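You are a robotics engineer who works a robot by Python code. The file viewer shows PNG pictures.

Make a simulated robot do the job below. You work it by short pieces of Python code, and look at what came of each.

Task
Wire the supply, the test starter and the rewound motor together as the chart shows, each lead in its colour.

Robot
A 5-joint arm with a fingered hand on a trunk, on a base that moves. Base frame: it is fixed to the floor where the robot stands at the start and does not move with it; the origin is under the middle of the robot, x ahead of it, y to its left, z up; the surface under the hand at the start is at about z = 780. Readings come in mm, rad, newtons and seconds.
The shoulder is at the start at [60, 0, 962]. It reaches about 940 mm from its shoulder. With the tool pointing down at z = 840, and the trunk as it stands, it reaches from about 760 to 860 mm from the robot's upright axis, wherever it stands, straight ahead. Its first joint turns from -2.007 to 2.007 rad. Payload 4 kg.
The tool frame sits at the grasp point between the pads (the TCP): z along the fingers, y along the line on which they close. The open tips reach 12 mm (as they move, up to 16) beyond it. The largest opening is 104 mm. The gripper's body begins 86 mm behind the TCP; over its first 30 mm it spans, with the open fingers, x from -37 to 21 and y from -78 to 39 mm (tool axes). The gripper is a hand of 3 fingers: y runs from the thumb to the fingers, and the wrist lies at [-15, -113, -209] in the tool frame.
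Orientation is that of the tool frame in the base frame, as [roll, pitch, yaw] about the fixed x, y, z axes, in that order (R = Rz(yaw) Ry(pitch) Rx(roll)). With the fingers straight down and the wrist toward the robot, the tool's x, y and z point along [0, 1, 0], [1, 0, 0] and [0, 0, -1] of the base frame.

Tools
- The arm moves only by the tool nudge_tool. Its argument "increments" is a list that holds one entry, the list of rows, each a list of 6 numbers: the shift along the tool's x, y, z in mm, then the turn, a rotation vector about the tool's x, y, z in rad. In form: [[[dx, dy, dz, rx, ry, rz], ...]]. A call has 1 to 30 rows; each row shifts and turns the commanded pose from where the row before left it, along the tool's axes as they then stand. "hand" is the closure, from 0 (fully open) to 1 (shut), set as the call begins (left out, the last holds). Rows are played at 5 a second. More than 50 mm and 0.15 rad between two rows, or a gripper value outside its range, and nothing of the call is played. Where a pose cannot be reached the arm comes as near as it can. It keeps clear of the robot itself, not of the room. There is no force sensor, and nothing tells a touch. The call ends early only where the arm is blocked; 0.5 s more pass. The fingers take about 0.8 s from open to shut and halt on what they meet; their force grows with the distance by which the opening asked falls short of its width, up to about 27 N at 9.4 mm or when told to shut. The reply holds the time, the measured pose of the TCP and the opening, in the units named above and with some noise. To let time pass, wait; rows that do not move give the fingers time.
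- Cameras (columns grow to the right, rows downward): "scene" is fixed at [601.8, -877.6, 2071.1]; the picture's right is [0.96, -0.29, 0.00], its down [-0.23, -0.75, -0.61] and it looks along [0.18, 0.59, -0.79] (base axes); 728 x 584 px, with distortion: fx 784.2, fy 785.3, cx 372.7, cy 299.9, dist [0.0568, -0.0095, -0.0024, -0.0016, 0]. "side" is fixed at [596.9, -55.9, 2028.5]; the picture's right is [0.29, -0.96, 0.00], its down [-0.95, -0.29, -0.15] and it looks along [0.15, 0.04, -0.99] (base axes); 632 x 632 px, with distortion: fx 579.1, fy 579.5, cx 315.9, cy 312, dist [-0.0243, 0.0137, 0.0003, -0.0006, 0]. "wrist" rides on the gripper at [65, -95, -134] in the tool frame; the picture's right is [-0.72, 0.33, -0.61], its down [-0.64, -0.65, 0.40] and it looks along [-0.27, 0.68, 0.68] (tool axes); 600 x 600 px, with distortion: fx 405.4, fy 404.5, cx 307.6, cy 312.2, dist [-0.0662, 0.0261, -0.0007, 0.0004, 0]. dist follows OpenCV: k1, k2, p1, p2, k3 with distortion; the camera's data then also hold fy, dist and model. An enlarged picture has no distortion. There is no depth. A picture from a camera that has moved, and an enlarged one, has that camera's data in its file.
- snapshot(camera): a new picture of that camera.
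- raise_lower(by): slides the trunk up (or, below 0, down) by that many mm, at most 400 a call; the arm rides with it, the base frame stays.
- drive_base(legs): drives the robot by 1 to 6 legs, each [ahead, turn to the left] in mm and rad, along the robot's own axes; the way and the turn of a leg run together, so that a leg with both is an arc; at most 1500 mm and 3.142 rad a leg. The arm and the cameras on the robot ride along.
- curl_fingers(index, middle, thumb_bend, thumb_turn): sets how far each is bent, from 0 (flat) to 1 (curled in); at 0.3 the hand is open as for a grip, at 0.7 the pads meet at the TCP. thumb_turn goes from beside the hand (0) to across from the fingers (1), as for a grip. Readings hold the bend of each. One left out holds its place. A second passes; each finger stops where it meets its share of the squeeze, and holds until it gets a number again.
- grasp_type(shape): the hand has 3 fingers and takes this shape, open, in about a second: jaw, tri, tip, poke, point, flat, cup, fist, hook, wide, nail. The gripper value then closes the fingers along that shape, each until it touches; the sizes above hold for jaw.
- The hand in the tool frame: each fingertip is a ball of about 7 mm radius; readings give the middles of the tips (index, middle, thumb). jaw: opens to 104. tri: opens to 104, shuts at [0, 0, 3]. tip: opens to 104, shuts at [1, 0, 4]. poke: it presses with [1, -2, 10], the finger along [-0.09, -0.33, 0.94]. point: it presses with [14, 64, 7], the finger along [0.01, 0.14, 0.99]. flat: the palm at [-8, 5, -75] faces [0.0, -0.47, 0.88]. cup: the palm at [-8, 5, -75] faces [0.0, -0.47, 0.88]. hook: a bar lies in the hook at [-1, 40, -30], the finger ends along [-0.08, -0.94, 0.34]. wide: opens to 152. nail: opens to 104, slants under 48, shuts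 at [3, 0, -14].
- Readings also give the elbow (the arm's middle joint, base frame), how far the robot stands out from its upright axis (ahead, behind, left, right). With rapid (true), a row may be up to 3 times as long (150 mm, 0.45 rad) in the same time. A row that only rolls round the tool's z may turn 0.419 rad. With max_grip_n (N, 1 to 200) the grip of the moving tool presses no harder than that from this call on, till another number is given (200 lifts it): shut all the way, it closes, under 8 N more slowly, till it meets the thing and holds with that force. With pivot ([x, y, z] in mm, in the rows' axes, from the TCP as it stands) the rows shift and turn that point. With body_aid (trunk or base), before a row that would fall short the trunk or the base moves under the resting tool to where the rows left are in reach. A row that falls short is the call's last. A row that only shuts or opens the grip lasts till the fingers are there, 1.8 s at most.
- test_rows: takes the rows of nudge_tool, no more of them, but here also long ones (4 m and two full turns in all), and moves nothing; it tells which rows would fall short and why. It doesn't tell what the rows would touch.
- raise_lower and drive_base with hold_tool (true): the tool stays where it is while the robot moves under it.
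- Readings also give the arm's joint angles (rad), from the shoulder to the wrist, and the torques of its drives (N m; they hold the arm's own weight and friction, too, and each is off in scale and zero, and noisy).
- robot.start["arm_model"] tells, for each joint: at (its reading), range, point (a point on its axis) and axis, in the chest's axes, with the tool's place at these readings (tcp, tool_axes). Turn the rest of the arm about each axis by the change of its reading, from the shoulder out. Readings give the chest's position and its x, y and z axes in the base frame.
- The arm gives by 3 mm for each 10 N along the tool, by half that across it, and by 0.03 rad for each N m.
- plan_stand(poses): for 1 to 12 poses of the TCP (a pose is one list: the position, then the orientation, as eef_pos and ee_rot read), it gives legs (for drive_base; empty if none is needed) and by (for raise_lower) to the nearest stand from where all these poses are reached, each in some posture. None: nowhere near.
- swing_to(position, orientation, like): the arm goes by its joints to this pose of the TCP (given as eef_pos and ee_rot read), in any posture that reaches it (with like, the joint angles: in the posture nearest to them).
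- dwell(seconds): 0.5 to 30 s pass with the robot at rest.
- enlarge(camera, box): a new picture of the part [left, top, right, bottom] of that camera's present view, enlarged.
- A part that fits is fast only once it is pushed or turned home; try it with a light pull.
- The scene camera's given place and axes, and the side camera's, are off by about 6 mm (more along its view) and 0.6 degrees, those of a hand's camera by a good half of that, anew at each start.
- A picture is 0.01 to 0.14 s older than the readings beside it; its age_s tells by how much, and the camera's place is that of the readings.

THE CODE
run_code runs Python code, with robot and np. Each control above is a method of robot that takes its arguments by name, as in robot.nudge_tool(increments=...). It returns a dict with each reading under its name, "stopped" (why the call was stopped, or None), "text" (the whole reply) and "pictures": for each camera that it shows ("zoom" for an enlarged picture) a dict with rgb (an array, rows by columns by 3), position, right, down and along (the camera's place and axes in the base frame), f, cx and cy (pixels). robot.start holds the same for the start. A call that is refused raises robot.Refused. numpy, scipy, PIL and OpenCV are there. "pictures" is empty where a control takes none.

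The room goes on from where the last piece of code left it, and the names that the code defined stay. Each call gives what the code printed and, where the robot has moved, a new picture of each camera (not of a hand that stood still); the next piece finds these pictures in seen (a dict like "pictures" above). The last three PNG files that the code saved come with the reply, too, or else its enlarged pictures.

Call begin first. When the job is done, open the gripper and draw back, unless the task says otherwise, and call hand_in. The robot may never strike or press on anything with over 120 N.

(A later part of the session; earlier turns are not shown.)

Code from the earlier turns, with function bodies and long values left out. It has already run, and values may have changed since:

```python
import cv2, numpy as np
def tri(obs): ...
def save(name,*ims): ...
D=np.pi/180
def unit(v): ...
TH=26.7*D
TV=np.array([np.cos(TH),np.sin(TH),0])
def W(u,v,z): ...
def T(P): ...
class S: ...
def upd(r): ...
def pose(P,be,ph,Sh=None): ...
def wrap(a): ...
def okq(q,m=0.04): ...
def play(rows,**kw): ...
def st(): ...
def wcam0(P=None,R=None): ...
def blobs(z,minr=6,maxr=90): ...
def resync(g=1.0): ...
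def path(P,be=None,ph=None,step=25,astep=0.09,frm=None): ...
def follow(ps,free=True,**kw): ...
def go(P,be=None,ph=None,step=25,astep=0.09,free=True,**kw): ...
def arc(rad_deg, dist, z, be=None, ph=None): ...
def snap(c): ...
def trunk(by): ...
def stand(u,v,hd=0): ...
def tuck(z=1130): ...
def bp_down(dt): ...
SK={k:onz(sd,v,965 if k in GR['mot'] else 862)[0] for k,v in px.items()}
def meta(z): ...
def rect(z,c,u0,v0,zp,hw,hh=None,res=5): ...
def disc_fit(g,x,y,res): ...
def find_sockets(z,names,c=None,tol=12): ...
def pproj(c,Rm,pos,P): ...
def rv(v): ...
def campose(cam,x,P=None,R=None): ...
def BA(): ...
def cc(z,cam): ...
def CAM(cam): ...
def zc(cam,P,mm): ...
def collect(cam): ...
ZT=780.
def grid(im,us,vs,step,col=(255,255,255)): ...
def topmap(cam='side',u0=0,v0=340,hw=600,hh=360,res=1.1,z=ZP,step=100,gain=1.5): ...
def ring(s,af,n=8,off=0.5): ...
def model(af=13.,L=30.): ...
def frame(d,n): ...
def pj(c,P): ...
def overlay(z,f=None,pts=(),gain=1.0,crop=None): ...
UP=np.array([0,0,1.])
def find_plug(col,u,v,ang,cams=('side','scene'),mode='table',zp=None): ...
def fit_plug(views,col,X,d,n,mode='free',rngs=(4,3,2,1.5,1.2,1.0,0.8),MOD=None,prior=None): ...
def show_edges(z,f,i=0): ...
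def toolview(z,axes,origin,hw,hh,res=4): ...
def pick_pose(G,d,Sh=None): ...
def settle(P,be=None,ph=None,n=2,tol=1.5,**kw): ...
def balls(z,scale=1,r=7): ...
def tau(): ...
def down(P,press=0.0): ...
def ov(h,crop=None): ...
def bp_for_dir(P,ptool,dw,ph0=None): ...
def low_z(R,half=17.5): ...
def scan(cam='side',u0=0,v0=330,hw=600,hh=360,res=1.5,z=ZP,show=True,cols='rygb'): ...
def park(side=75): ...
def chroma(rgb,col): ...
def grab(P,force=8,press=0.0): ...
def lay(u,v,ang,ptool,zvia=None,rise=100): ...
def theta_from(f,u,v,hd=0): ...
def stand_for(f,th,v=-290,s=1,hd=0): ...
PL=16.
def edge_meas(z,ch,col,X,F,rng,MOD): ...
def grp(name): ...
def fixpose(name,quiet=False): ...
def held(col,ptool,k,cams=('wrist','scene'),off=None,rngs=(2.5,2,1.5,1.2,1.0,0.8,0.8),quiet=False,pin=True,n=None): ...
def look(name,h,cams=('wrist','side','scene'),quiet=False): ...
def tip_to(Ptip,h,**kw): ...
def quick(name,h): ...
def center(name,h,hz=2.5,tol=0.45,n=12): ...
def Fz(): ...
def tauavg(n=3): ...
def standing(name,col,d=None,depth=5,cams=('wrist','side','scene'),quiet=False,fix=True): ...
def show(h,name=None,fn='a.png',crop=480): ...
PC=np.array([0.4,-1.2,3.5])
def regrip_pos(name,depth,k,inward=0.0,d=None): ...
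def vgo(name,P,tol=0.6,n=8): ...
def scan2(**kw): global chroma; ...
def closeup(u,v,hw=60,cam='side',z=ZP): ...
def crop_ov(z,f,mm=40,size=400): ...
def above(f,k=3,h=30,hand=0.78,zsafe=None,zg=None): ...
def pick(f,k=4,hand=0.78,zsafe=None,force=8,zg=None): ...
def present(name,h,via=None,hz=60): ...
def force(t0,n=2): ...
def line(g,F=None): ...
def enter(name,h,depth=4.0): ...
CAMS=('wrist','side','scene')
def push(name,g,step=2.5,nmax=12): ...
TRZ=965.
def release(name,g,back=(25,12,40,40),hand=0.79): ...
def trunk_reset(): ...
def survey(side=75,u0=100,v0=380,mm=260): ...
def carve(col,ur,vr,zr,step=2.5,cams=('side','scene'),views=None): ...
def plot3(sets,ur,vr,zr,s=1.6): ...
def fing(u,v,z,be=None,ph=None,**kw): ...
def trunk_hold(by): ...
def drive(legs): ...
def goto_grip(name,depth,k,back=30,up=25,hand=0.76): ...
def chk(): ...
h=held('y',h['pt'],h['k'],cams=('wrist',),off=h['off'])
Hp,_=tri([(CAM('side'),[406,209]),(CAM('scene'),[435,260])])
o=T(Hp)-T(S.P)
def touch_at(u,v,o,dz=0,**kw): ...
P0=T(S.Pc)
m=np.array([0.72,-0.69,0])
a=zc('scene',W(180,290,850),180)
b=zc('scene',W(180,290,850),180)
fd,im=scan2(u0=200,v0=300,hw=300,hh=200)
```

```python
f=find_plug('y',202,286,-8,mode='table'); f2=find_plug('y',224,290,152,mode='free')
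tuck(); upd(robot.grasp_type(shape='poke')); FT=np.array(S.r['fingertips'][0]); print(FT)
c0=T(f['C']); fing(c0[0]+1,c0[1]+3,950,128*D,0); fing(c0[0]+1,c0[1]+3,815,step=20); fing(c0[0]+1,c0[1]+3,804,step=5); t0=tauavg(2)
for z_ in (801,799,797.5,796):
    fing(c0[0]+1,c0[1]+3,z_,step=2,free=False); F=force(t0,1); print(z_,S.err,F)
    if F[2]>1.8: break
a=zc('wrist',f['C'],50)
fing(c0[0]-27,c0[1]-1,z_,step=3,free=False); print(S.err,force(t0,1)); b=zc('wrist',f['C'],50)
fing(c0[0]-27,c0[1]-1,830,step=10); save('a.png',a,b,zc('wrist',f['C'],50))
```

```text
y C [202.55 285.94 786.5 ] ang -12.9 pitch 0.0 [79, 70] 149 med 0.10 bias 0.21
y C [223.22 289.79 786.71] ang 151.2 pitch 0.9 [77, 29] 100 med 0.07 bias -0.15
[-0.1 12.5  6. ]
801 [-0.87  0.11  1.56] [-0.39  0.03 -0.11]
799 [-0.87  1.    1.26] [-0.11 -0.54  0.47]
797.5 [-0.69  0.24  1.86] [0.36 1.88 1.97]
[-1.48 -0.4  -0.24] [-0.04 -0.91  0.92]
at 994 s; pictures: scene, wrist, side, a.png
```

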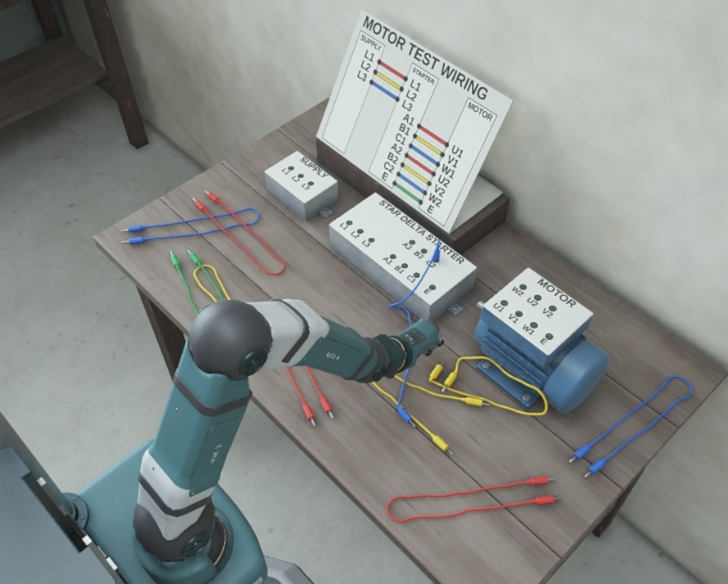

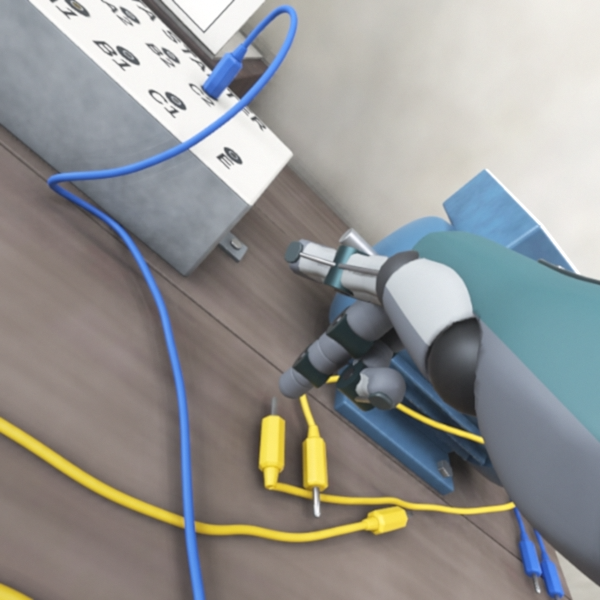

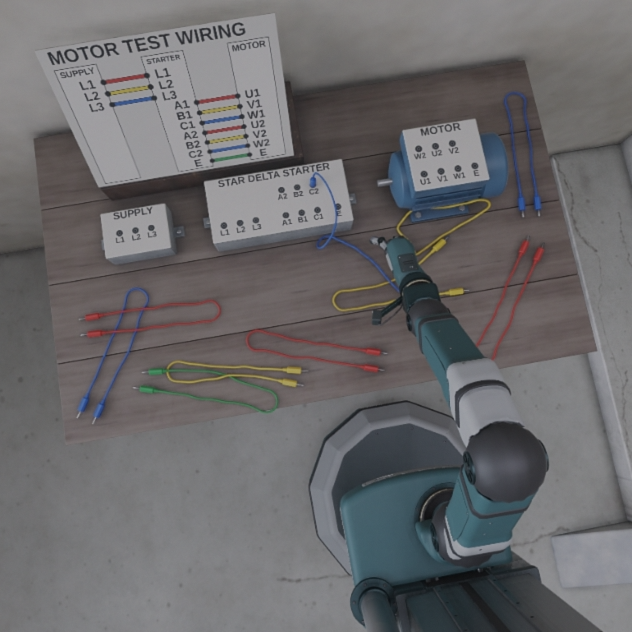

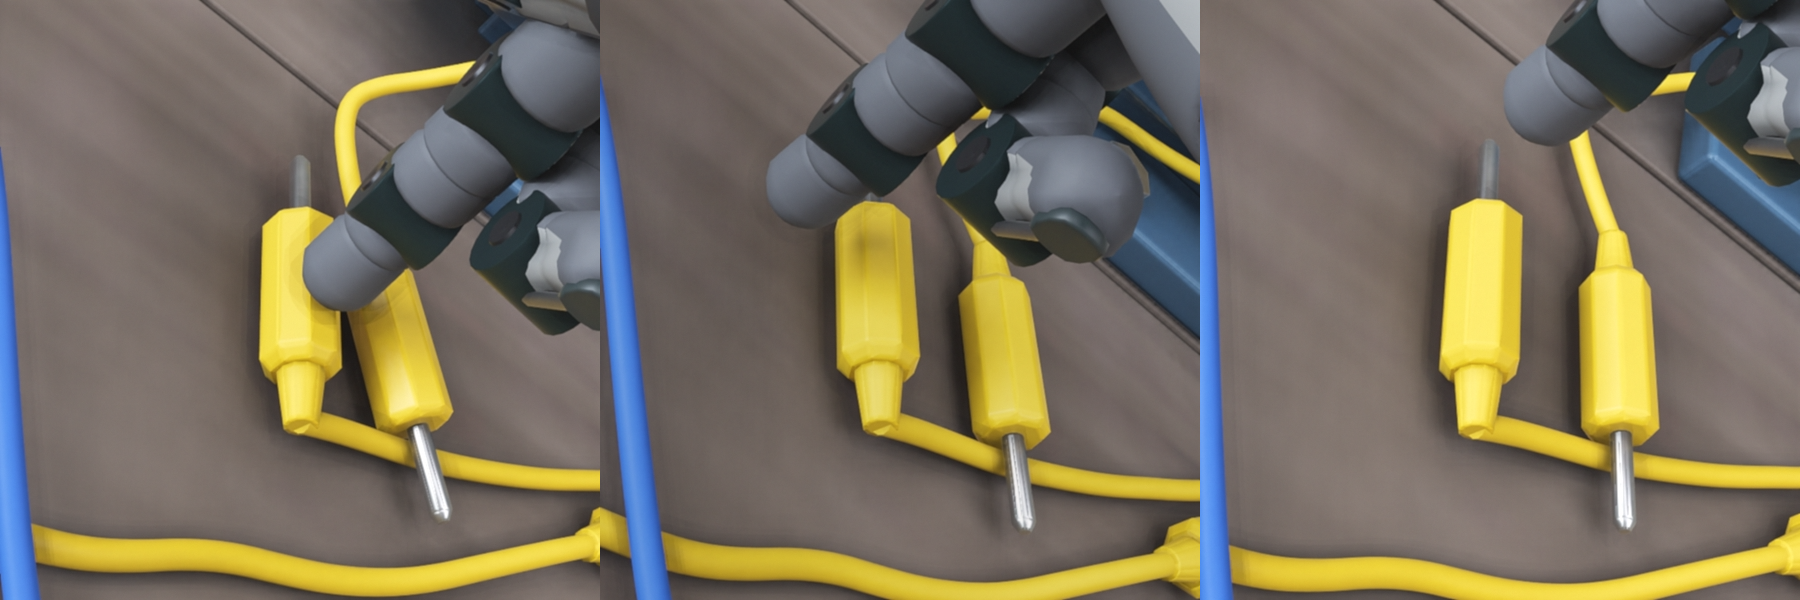

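```python
f=find_plug('y',201,286,-10,mode='table',cams=('wrist',)); f2=find_plug('y',224,283,165,mode='table',cams=('wrist',))
FT=np.array(S.r['fingertips'][0]); c1=T(f['C']); c2=T(f2['C']); mid=(c1+c2)/2; print(mid,np.linalg.norm(c1-c2))
fing(mid[0],mid[1]+2,830); fing(mid[0],mid[1]+2,802,step=8); t0=tauavg(2)
for z_ in (797,793,790):
    fing(mid[0],mid[1]+2,z_,step=2,free=False); F=force(t0,1); print(z_,S.err,F)
    if F[2]>5: break
a=zc('wrist',f['C'],50)
fing(mid[0]-22,mid[1]-1,z_,step=3,free=False); b=zc('wrist',f['C'],50)
fing(mid[0]-19,mid[1]-1,z_+2,free=False); fing(mid[0]-19,mid[1]-1,830,step=10); save('a.png',a,b,zc('wrist',f['C'],50))
```

```text
y C [198.57 283.8  786.5 ] ang -12.6 pitch 0.0 [80] 77 med 0.07 bias 0.05
y C [222.8  284.08 786.5 ] ang -175.6 pitch 0.0 [11] 10 med 0.09 bias 0.06
[210.68 283.94 786.5 ] 24.230572784825856
797 [-0.89  0.49 -0.04] [ 0.13 -0.04 -0.13]
793 [0.05 0.58 0.16] [ 0.23  0.97 -1.07]
790 [-0.04  2.19  0.16] [-0.02  0.33 -0.21]
at 1006 s; pictures: scene, wrist, side, a.png
```

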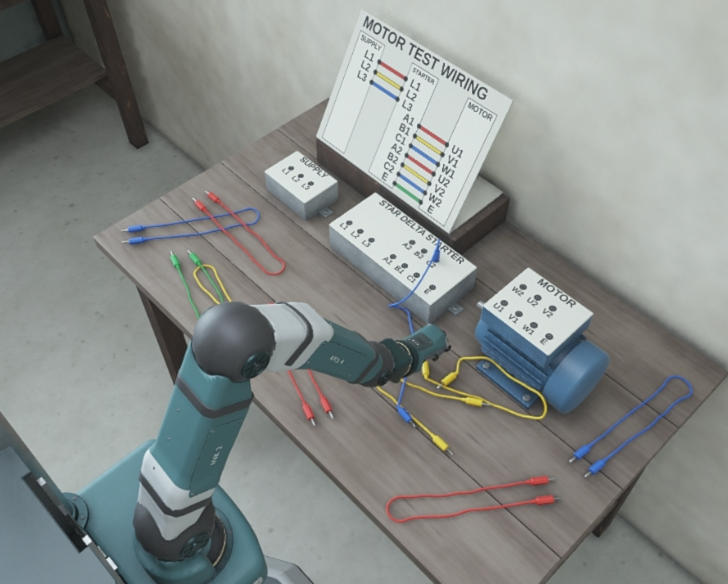

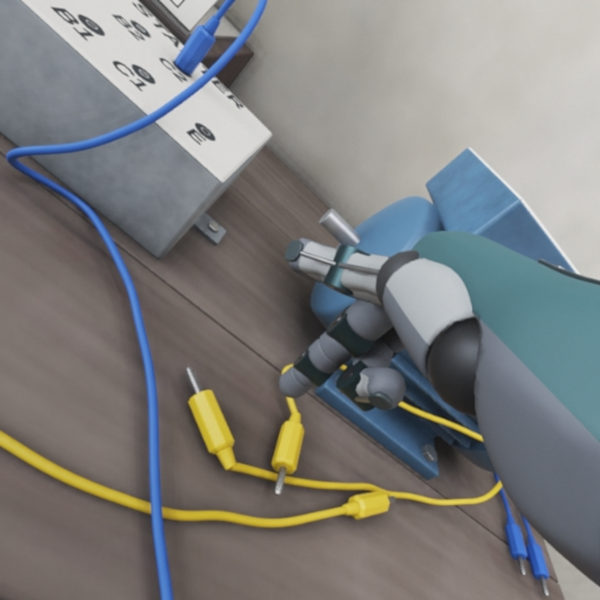

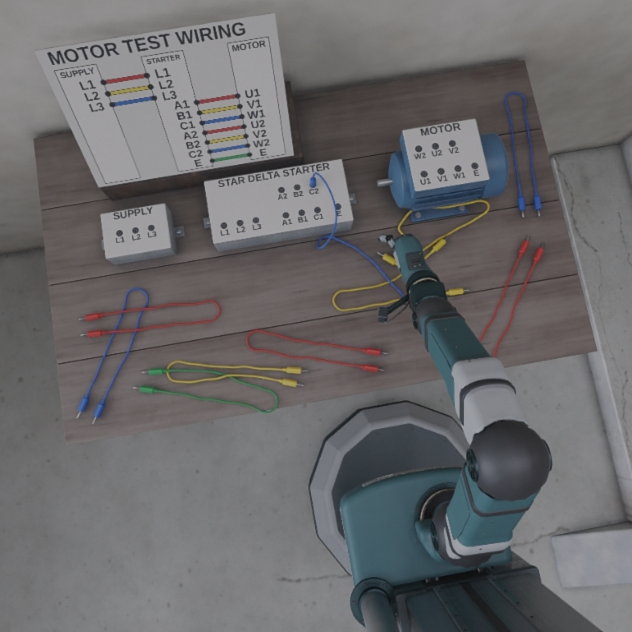

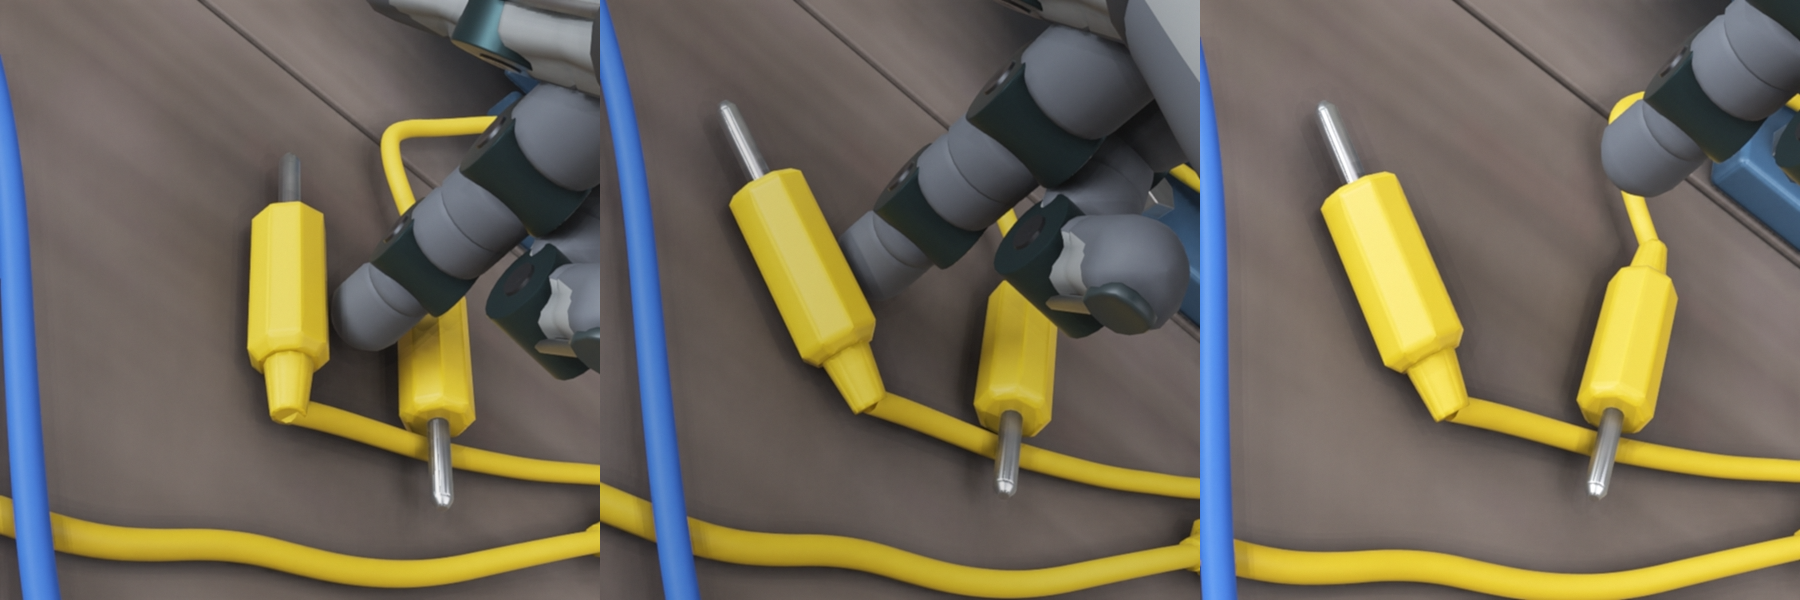

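```python
go(S.Pc+[0,0,100]); upd(robot.grasp_type(shape='tip')); play([[0]*6]*2,hand=0.78,max_grip_n=8); park(-70)
fd,im=scan2(u0=200,v0=300,hw=300,hh=200); print(fd)
c=[x for x in fd if x[0]=='y' and abs(x[1]-181)<15 and abs(x[2]-276)<20][0]
f=find_plug(*c,mode='table'); u=stand_for(f,45,v=-300); tuck(); stand(u,-300,0)
_down=down
def down(P,press=1.5): _down(P,press)
h=pick(f,k=4); save('a.png',h['pre'],*ov(h))
```

```text
[('r', 477.4, 251.3, 37.0), ('y', 226.4, 293.0, -178.0), ('y', 179.9, 274.4, -49.0), ('y', 306.9, 180.3, 91.0), ('b', 222.3, 174.4, 97.0)]
y C [178.52 275.49 786.5 ] ang -48.8 pitch 0.0 [81, 71] 150 med 0.04 bias 0.14
stand_for (np.float64(0.19012887133128942), np.float64(235.0), np.float64(45.19012887133129))
big err [-0.46  2.54 -3.5 ]
TCP(uvz) [ 233.35  260.98 1131.6 ] radial 1.6 be 134.9 ph -0.0 w 21.8 q [ 0.03 -0.1   1.77  0.68 -0.01] base [ 233.36 -300.5   979.1 ] hd -0.1 t 1026.7
pick theta 44.2 s 1.0 be 125.0 ph 58.2 q [-0.02  0.48  0.    2.38  0.   -0.68  1.02]
wrist check [-0.35  0.25  0.  ] [36] dy 0.2
down err [ 1.16 -0.93  2.39] Fz 8.3
lifted 8.4 [[0.9, 11.2, 4.0], [-8.4, -3.2, -55.4], [0.6, -12.8, 3.6]]
held: theta 44.8 pt [ 0.71 -0.    0.7 ] k 3.3 off [-1.84 -0.9   1.85] tt [22.53 -1.03 29.53] [48] 43 dil [0.08]
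at 1039 s; pictures: scene, wrist, side, a.png
```

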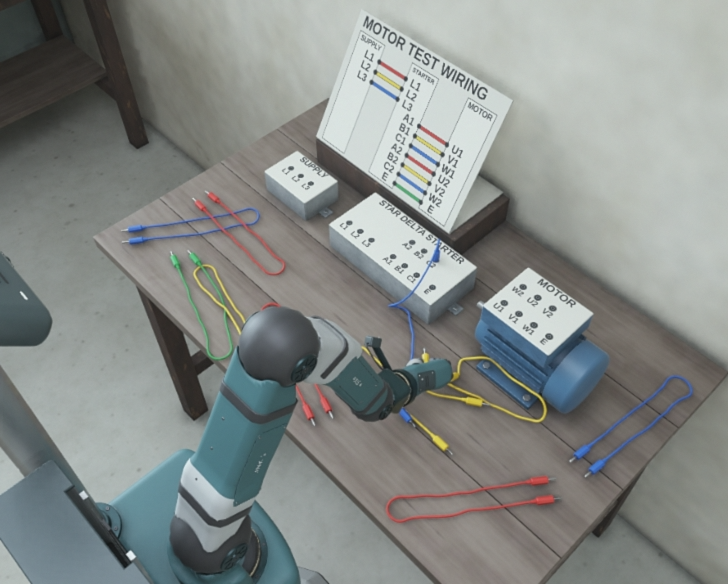

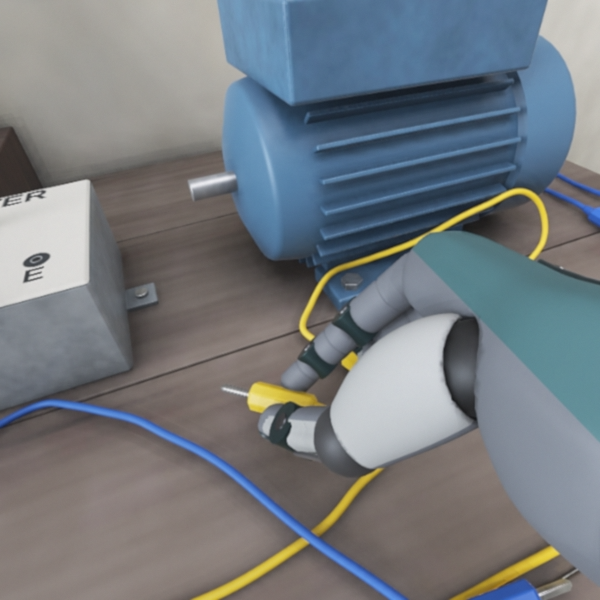

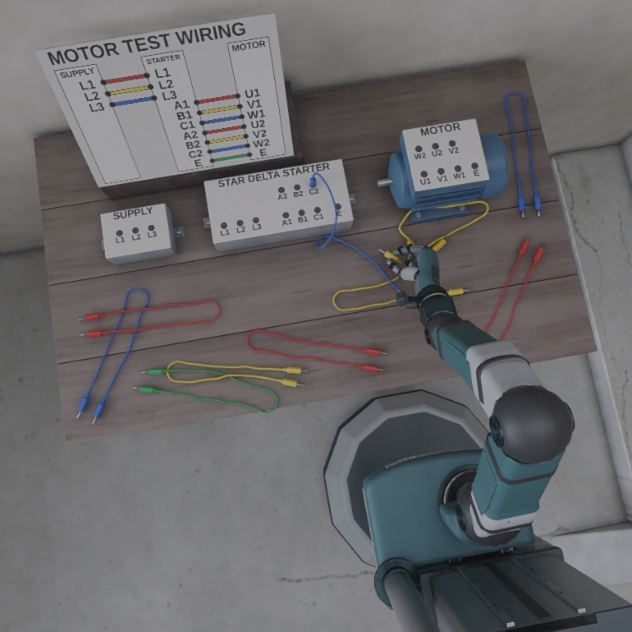

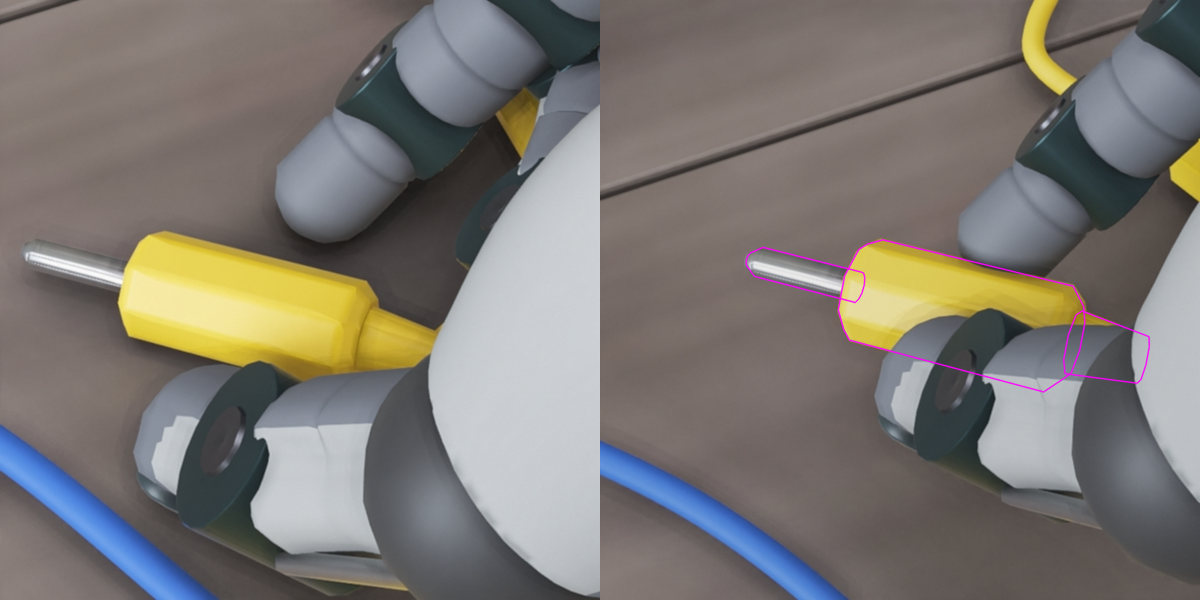

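```python
def recheck(h,quiet=False):
    chk(); h2=held(h['col'],h['pt'],h['k'],cams=('wrist',),off=h['off'],pin=False,quiet=quiet); return h2 if 'X' in h2 and h2['inl']>25 else h
bi,fi=bp_down(h['pt']); go(W(170,290,900),step=12); go(W(150,320,990),bi,fi,step=12); h=recheck(h)
go(W(120,500,1000),step=12); go(W(30,495,975),step=10); h=recheck(h); a=zc('scene',W(120,400,880),220)
tip_to(SK['B2']+TV*25+[0,0,50],h,step=8); tip_to(SK['B2']+[0,0,12],h,step=8); chk()
h=look('B2',h); show(h,'B2'); save('c.png',a,zc('scene',W(120,400,880),220))
```

```text
held: theta 42.0 pt [0.74 0.   0.67] k 3.4 off [-1.81 -0.82  2.01] tt [23.76 -0.81 28.54] [47] 45 dil [-0.]
held: theta 44.7 pt [ 0.71 -0.    0.7 ] k 3.6 off [-2.89 -0.89  2.92] tt [21.67 -1.06 30.72] [49] 42 dil [0.09]
fixpose ['L3', 'A1', 'B1', 'C1', 'E', 'A2', 'B2'] d [-0.29 -1.12  0.95] [-0.02  0.01 -0.05] rms 0.04
held: theta 42.1 pt [ 0.74 -0.05  0.67] k 2.8 off [-2.03 -1.55  2.13] tt [23.03 -3.18 28.3 ] [49, 14, 26] 78 dil [-0.05 -0.04 -0.19]
B2 tip-socket [-0.38 -3.84 12.52] tilt [ 1.01 -3.32] w 8.8 P-Pc [-0.81 -0.63  0.2 ]
at 1058 s; pictures: scene, wrist, side, a.png, c.png
```

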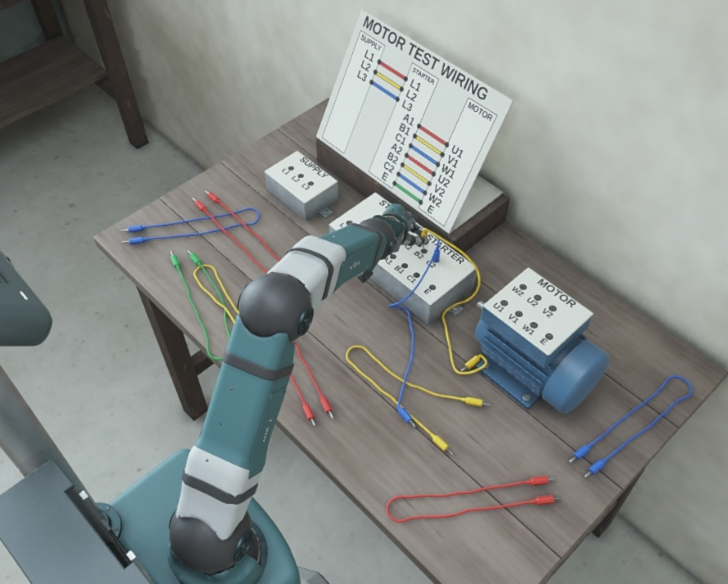

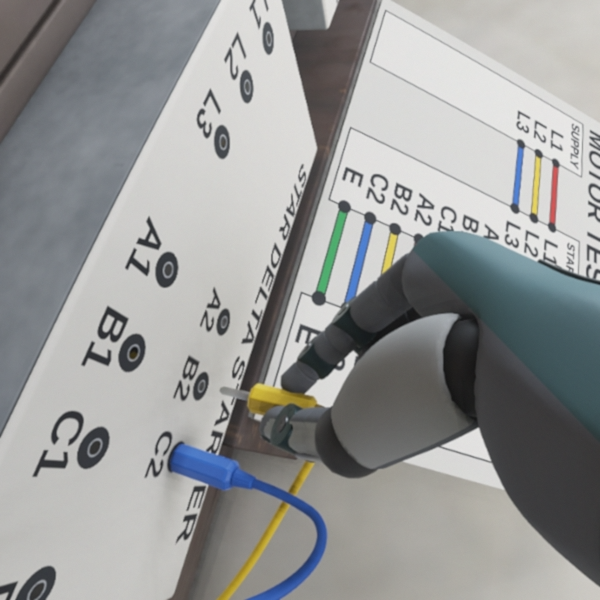

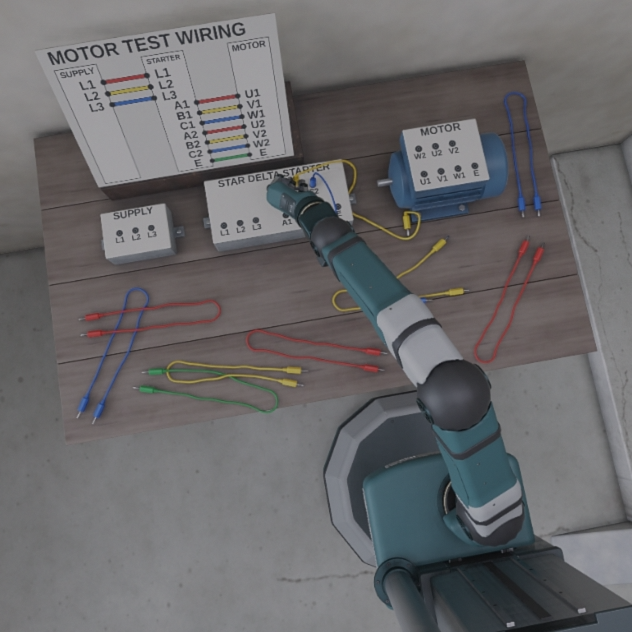

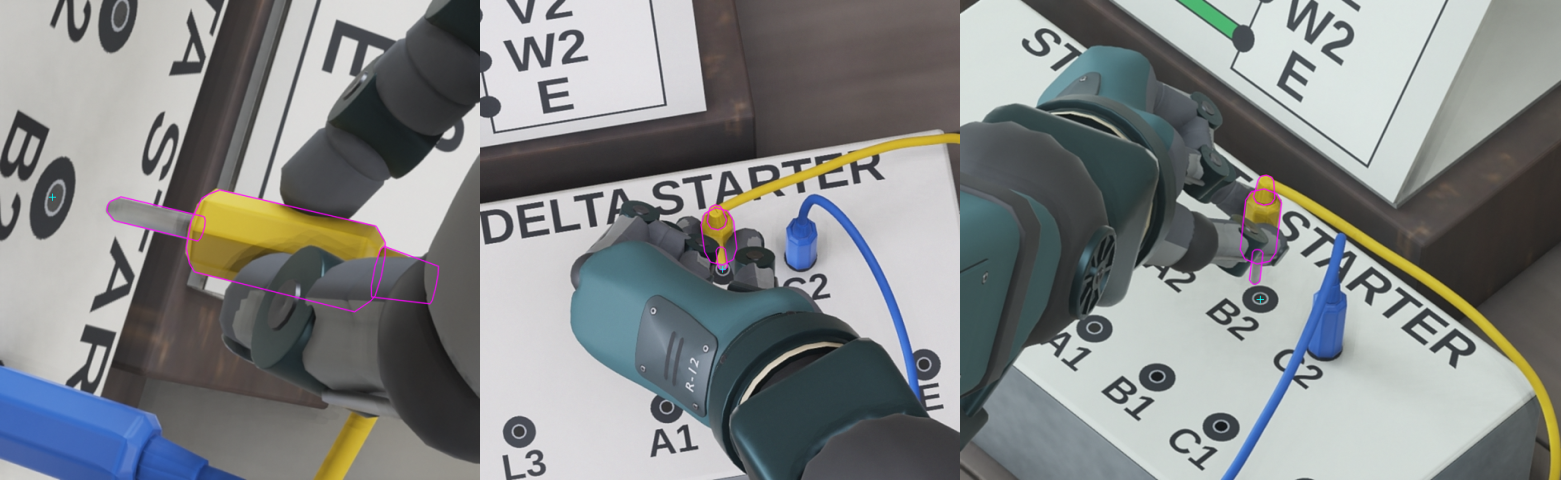

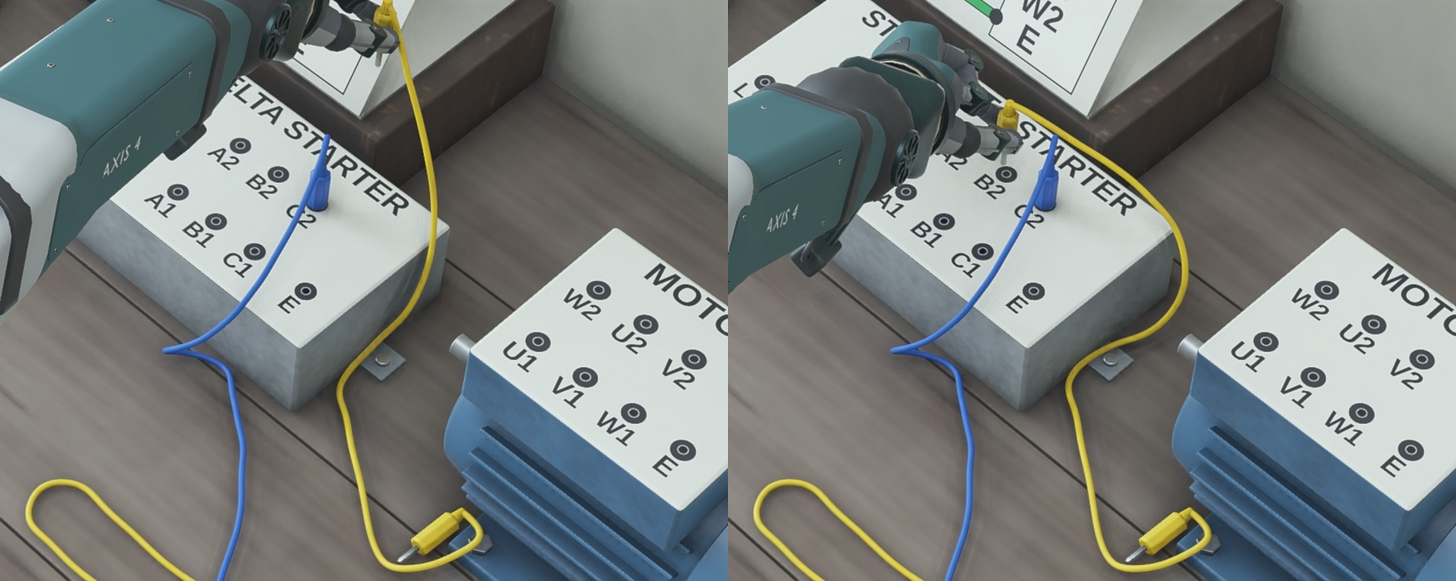

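```python
def level(name,h,n=3,hz=8):
    for i in range(n):
        tip_to(SK[name]+[0,0,hz],h,step=6); h=look(name,h,cams=CAMS,quiet=True); chk()
        if np.hypot(*h['tilt'])<1.8 and np.hypot(*h['e'][:2])<2.5: break
    return h
def regrip(name,g,force=16):
    play([[0]*6]*3,hand=0.78); g=standing(name,g['col'],depth=max(g['depth'],3),quiet=True,cams=CAMS); print('open:',end=''); line(g)
    if g['depth']<2 or np.hypot(*g['tilt'])>14: raise Exception('plug not standing')
    R=pose(S.Pc,S.be,S.ph); hdir=unit(R[:,2]*[1,1,0]); d=unit(g['d']*0.5-UP*0.5)
    P=SK[name]-(PL-g['depth']+15+6)*d+0.2*hdir-R@PC; vgo(name,P)
    play([[0]*6]*4,hand=1.0,max_grip_n=force); g=standing(name,g['col'],depth=g['depth'],quiet=True,cams=CAMS); print('regripped:',end=''); line(g); return g
def seat(name,h):
    h=level(name,h); g=enter(name,h,4.2)
    if g['depth']<2.5: print('did not enter'); return g,False
    if np.hypot(g['off'][0],g['off'][2])>1.3: g=regrip(name,g)
    else: play([[0]*6]*2,hand=1.0,max_grip_n=16)
    for i in range(3):
        g,ok=push(name,g)
        if ok: return g,True
        give=S.P[2]-S.Pc[2]
        if give>1: trunk(give)
        g=regrip(name,g)
    return g,False
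g,ok=seat('B2',h); print(ok); show(g,'B2')
```

```text
B2 tip-socket [0.14 0.38 8.03] tilt [-0.03 -0.99] w 8.8 P-Pc [-0.62  0.37 -0.16]
  e [-1.08  0.69  3.36]
  e [ 1.11 -0.39  2.67]
  e [ 0.51 -0.3   2.5 ]
  e [-0.05 -0.18  2.18]
  depth 3.7 tilt [-0.1  0.3] k 2.4 off [-2.8 -1.3  3. ] [52, 14, 25] 79 w 8.1 F [-0.2  0.4  1. ] give -0.4
open:  depth 3.7 tilt [-0.7 -1.2] k 1.9 off [-3.2 -1.4  3.7] [63, 20, 23] 92 w 22.9 F None give -0.7
vgo 1 [-0.11 -0.17  0.12]
regripped:  depth 3.1 tilt [-1.4 -3.2] k 5.9 off [-0.7 -1.4  0.7] [64, 10, 20] 79 w 10.0 F None give -0.5
  depth 4.3 tilt [-0.6 -3.4] k 5.7 off [-1.  -0.9  1.2] [62, 14, 20] 81 w 9.1 F [-0.8  0.9  1.8] give 0.6
  depth 7.0 tilt [-1.4 -3.1] k 5.7 off [-0.8 -1.   0.9] [54, 12, 22] 73 w 9.2 F [-0.   0.2  2.7] give 0.4
  depth 8.7 tilt [-1.2 -2.5] k 5.6 off [-0.7 -1.2  0.8] [51, 10, 20] 68 w 9.2 F [-0.4  0.1  3.1] give 1.1
  depth 9.0 tilt [-1.5 -2.5] k 5.1 off [-0.7 -1.   0.9] [51, 12, 21] 71 w 9.2 F [-1.4 -0.2  6.1] give 2.9
  depth 10.0 tilt [-1.1 -2.5] k 4.9 off [-0.8 -1.   0.9] [52, 12, 22] 72 w 9.2 F [-1.4 -0.4  7.4] give 4.1
  depth 11.6 tilt [-1.2 -2.7] k 1.9 off [-1.7 -1.   2.1] [34, 16, 27] 66 w 9.9 F [-3.8 -4.2  5.1] give 2.2
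  depth 11.6 tilt [-1.6 -2.3] k 1.5 off [-1.8 -1.   2.2] [33, 18, 27] 70 w 9.9 F [-3.  -4.3  8.1] give 4.2
  depth 11.6 tilt [-1.2 -2.7] k 1.0 off [-1.8 -1.   2.2] [31, 18, 29] 70 w 9.9 F [-2.4 -4.8 11.2] give 6.2
  depth 14.5 tilt [-1.1 -2.6] k 0.7 off [-1.8 -1.1  2.2] [35, 16, 31] 71 w 10.8 F [-2.2 -5.2 10.4] give 5.5
  depth 15.6 tilt [-0.9 -2.9] k 0.5 off [-1.7 -1.1  2.1] [35, 19, 30] 72 w 10.8 F [-2.1 -5.1 11.5] give 6.7
True
at 1098 s; pictures: scene, wrist, side, a.png
```

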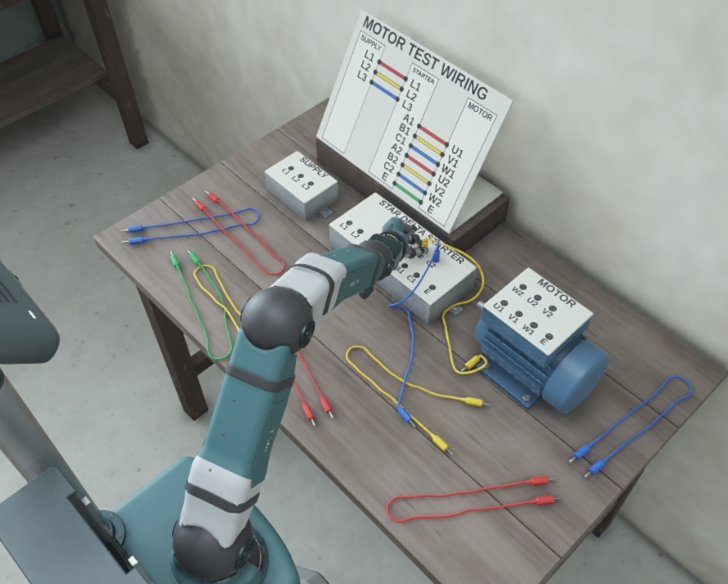

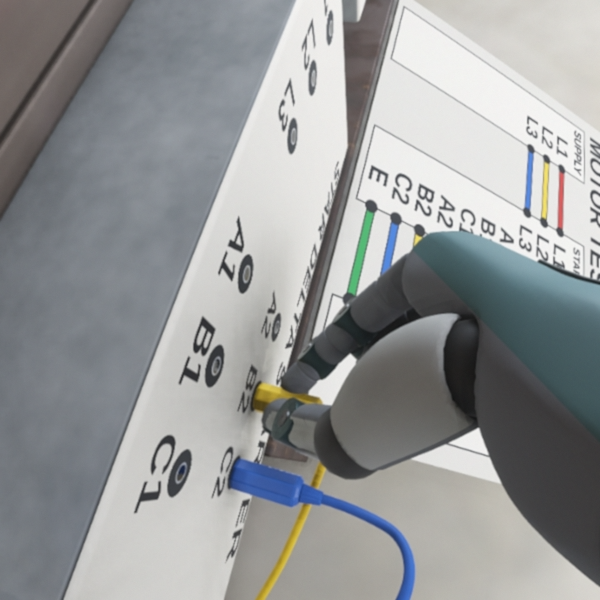

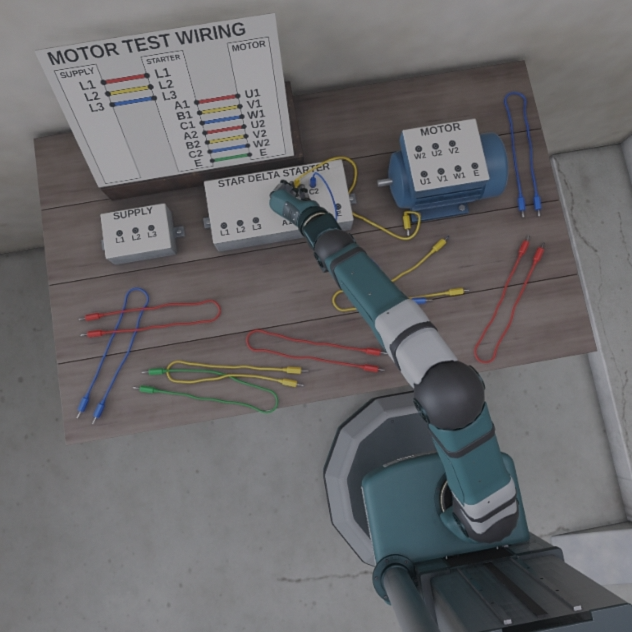

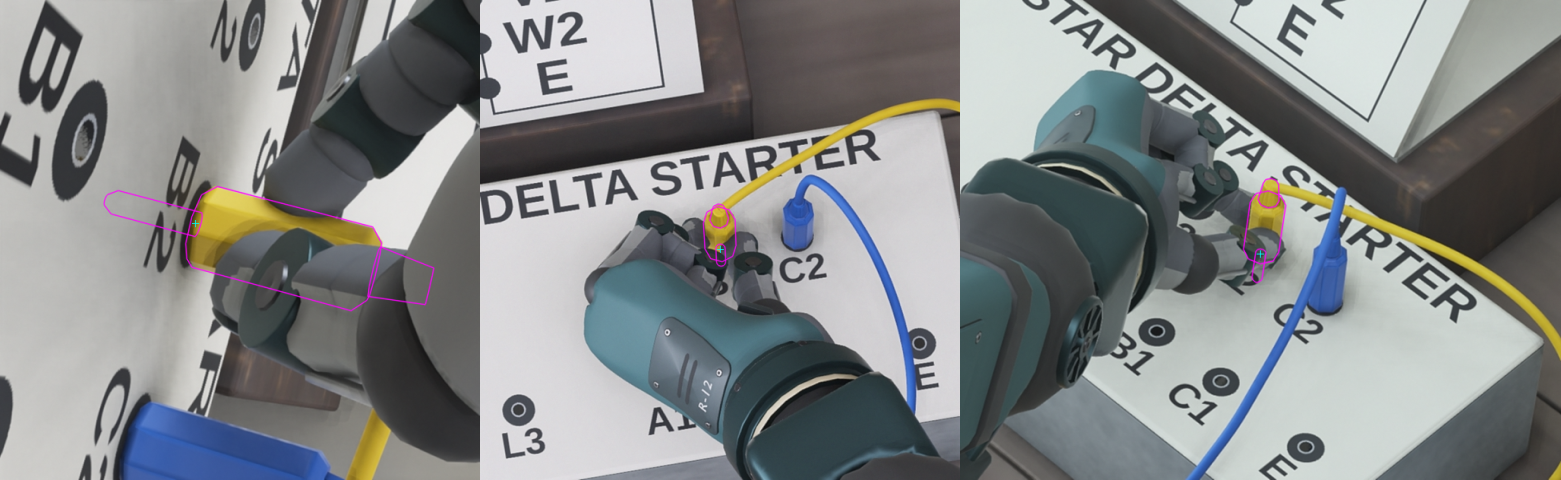

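```python
t=release('B2',g); trunk_reset(); go(S.Pc+[0,0,80]); 
go(W(200,230,980),135*D,20*D); go(W(260,250,900)); upd(robot.dwell(seconds=0.5)); w1=zc('wrist',W(235,350,795),70)
go(W(260,230,1020)); park(-70)
save('a.png',closeup(225,345,70),closeup(225,345,70,'scene'),w1); W1=w1
f=find_plug('y',243,356,182,mode='free',zp=795)
```

```text
pull test: depth 15.5 give -0.1
B2 final depth 15.6 [-0.39 -3.23] [68, 42, 44]
y C [233.24 351.39 789.36] ang -172.2 pitch -13.0 [5, 71] 72 med 0.05 bias -0.17
at 1120 s; pictures: scene, wrist, side, a.png
```

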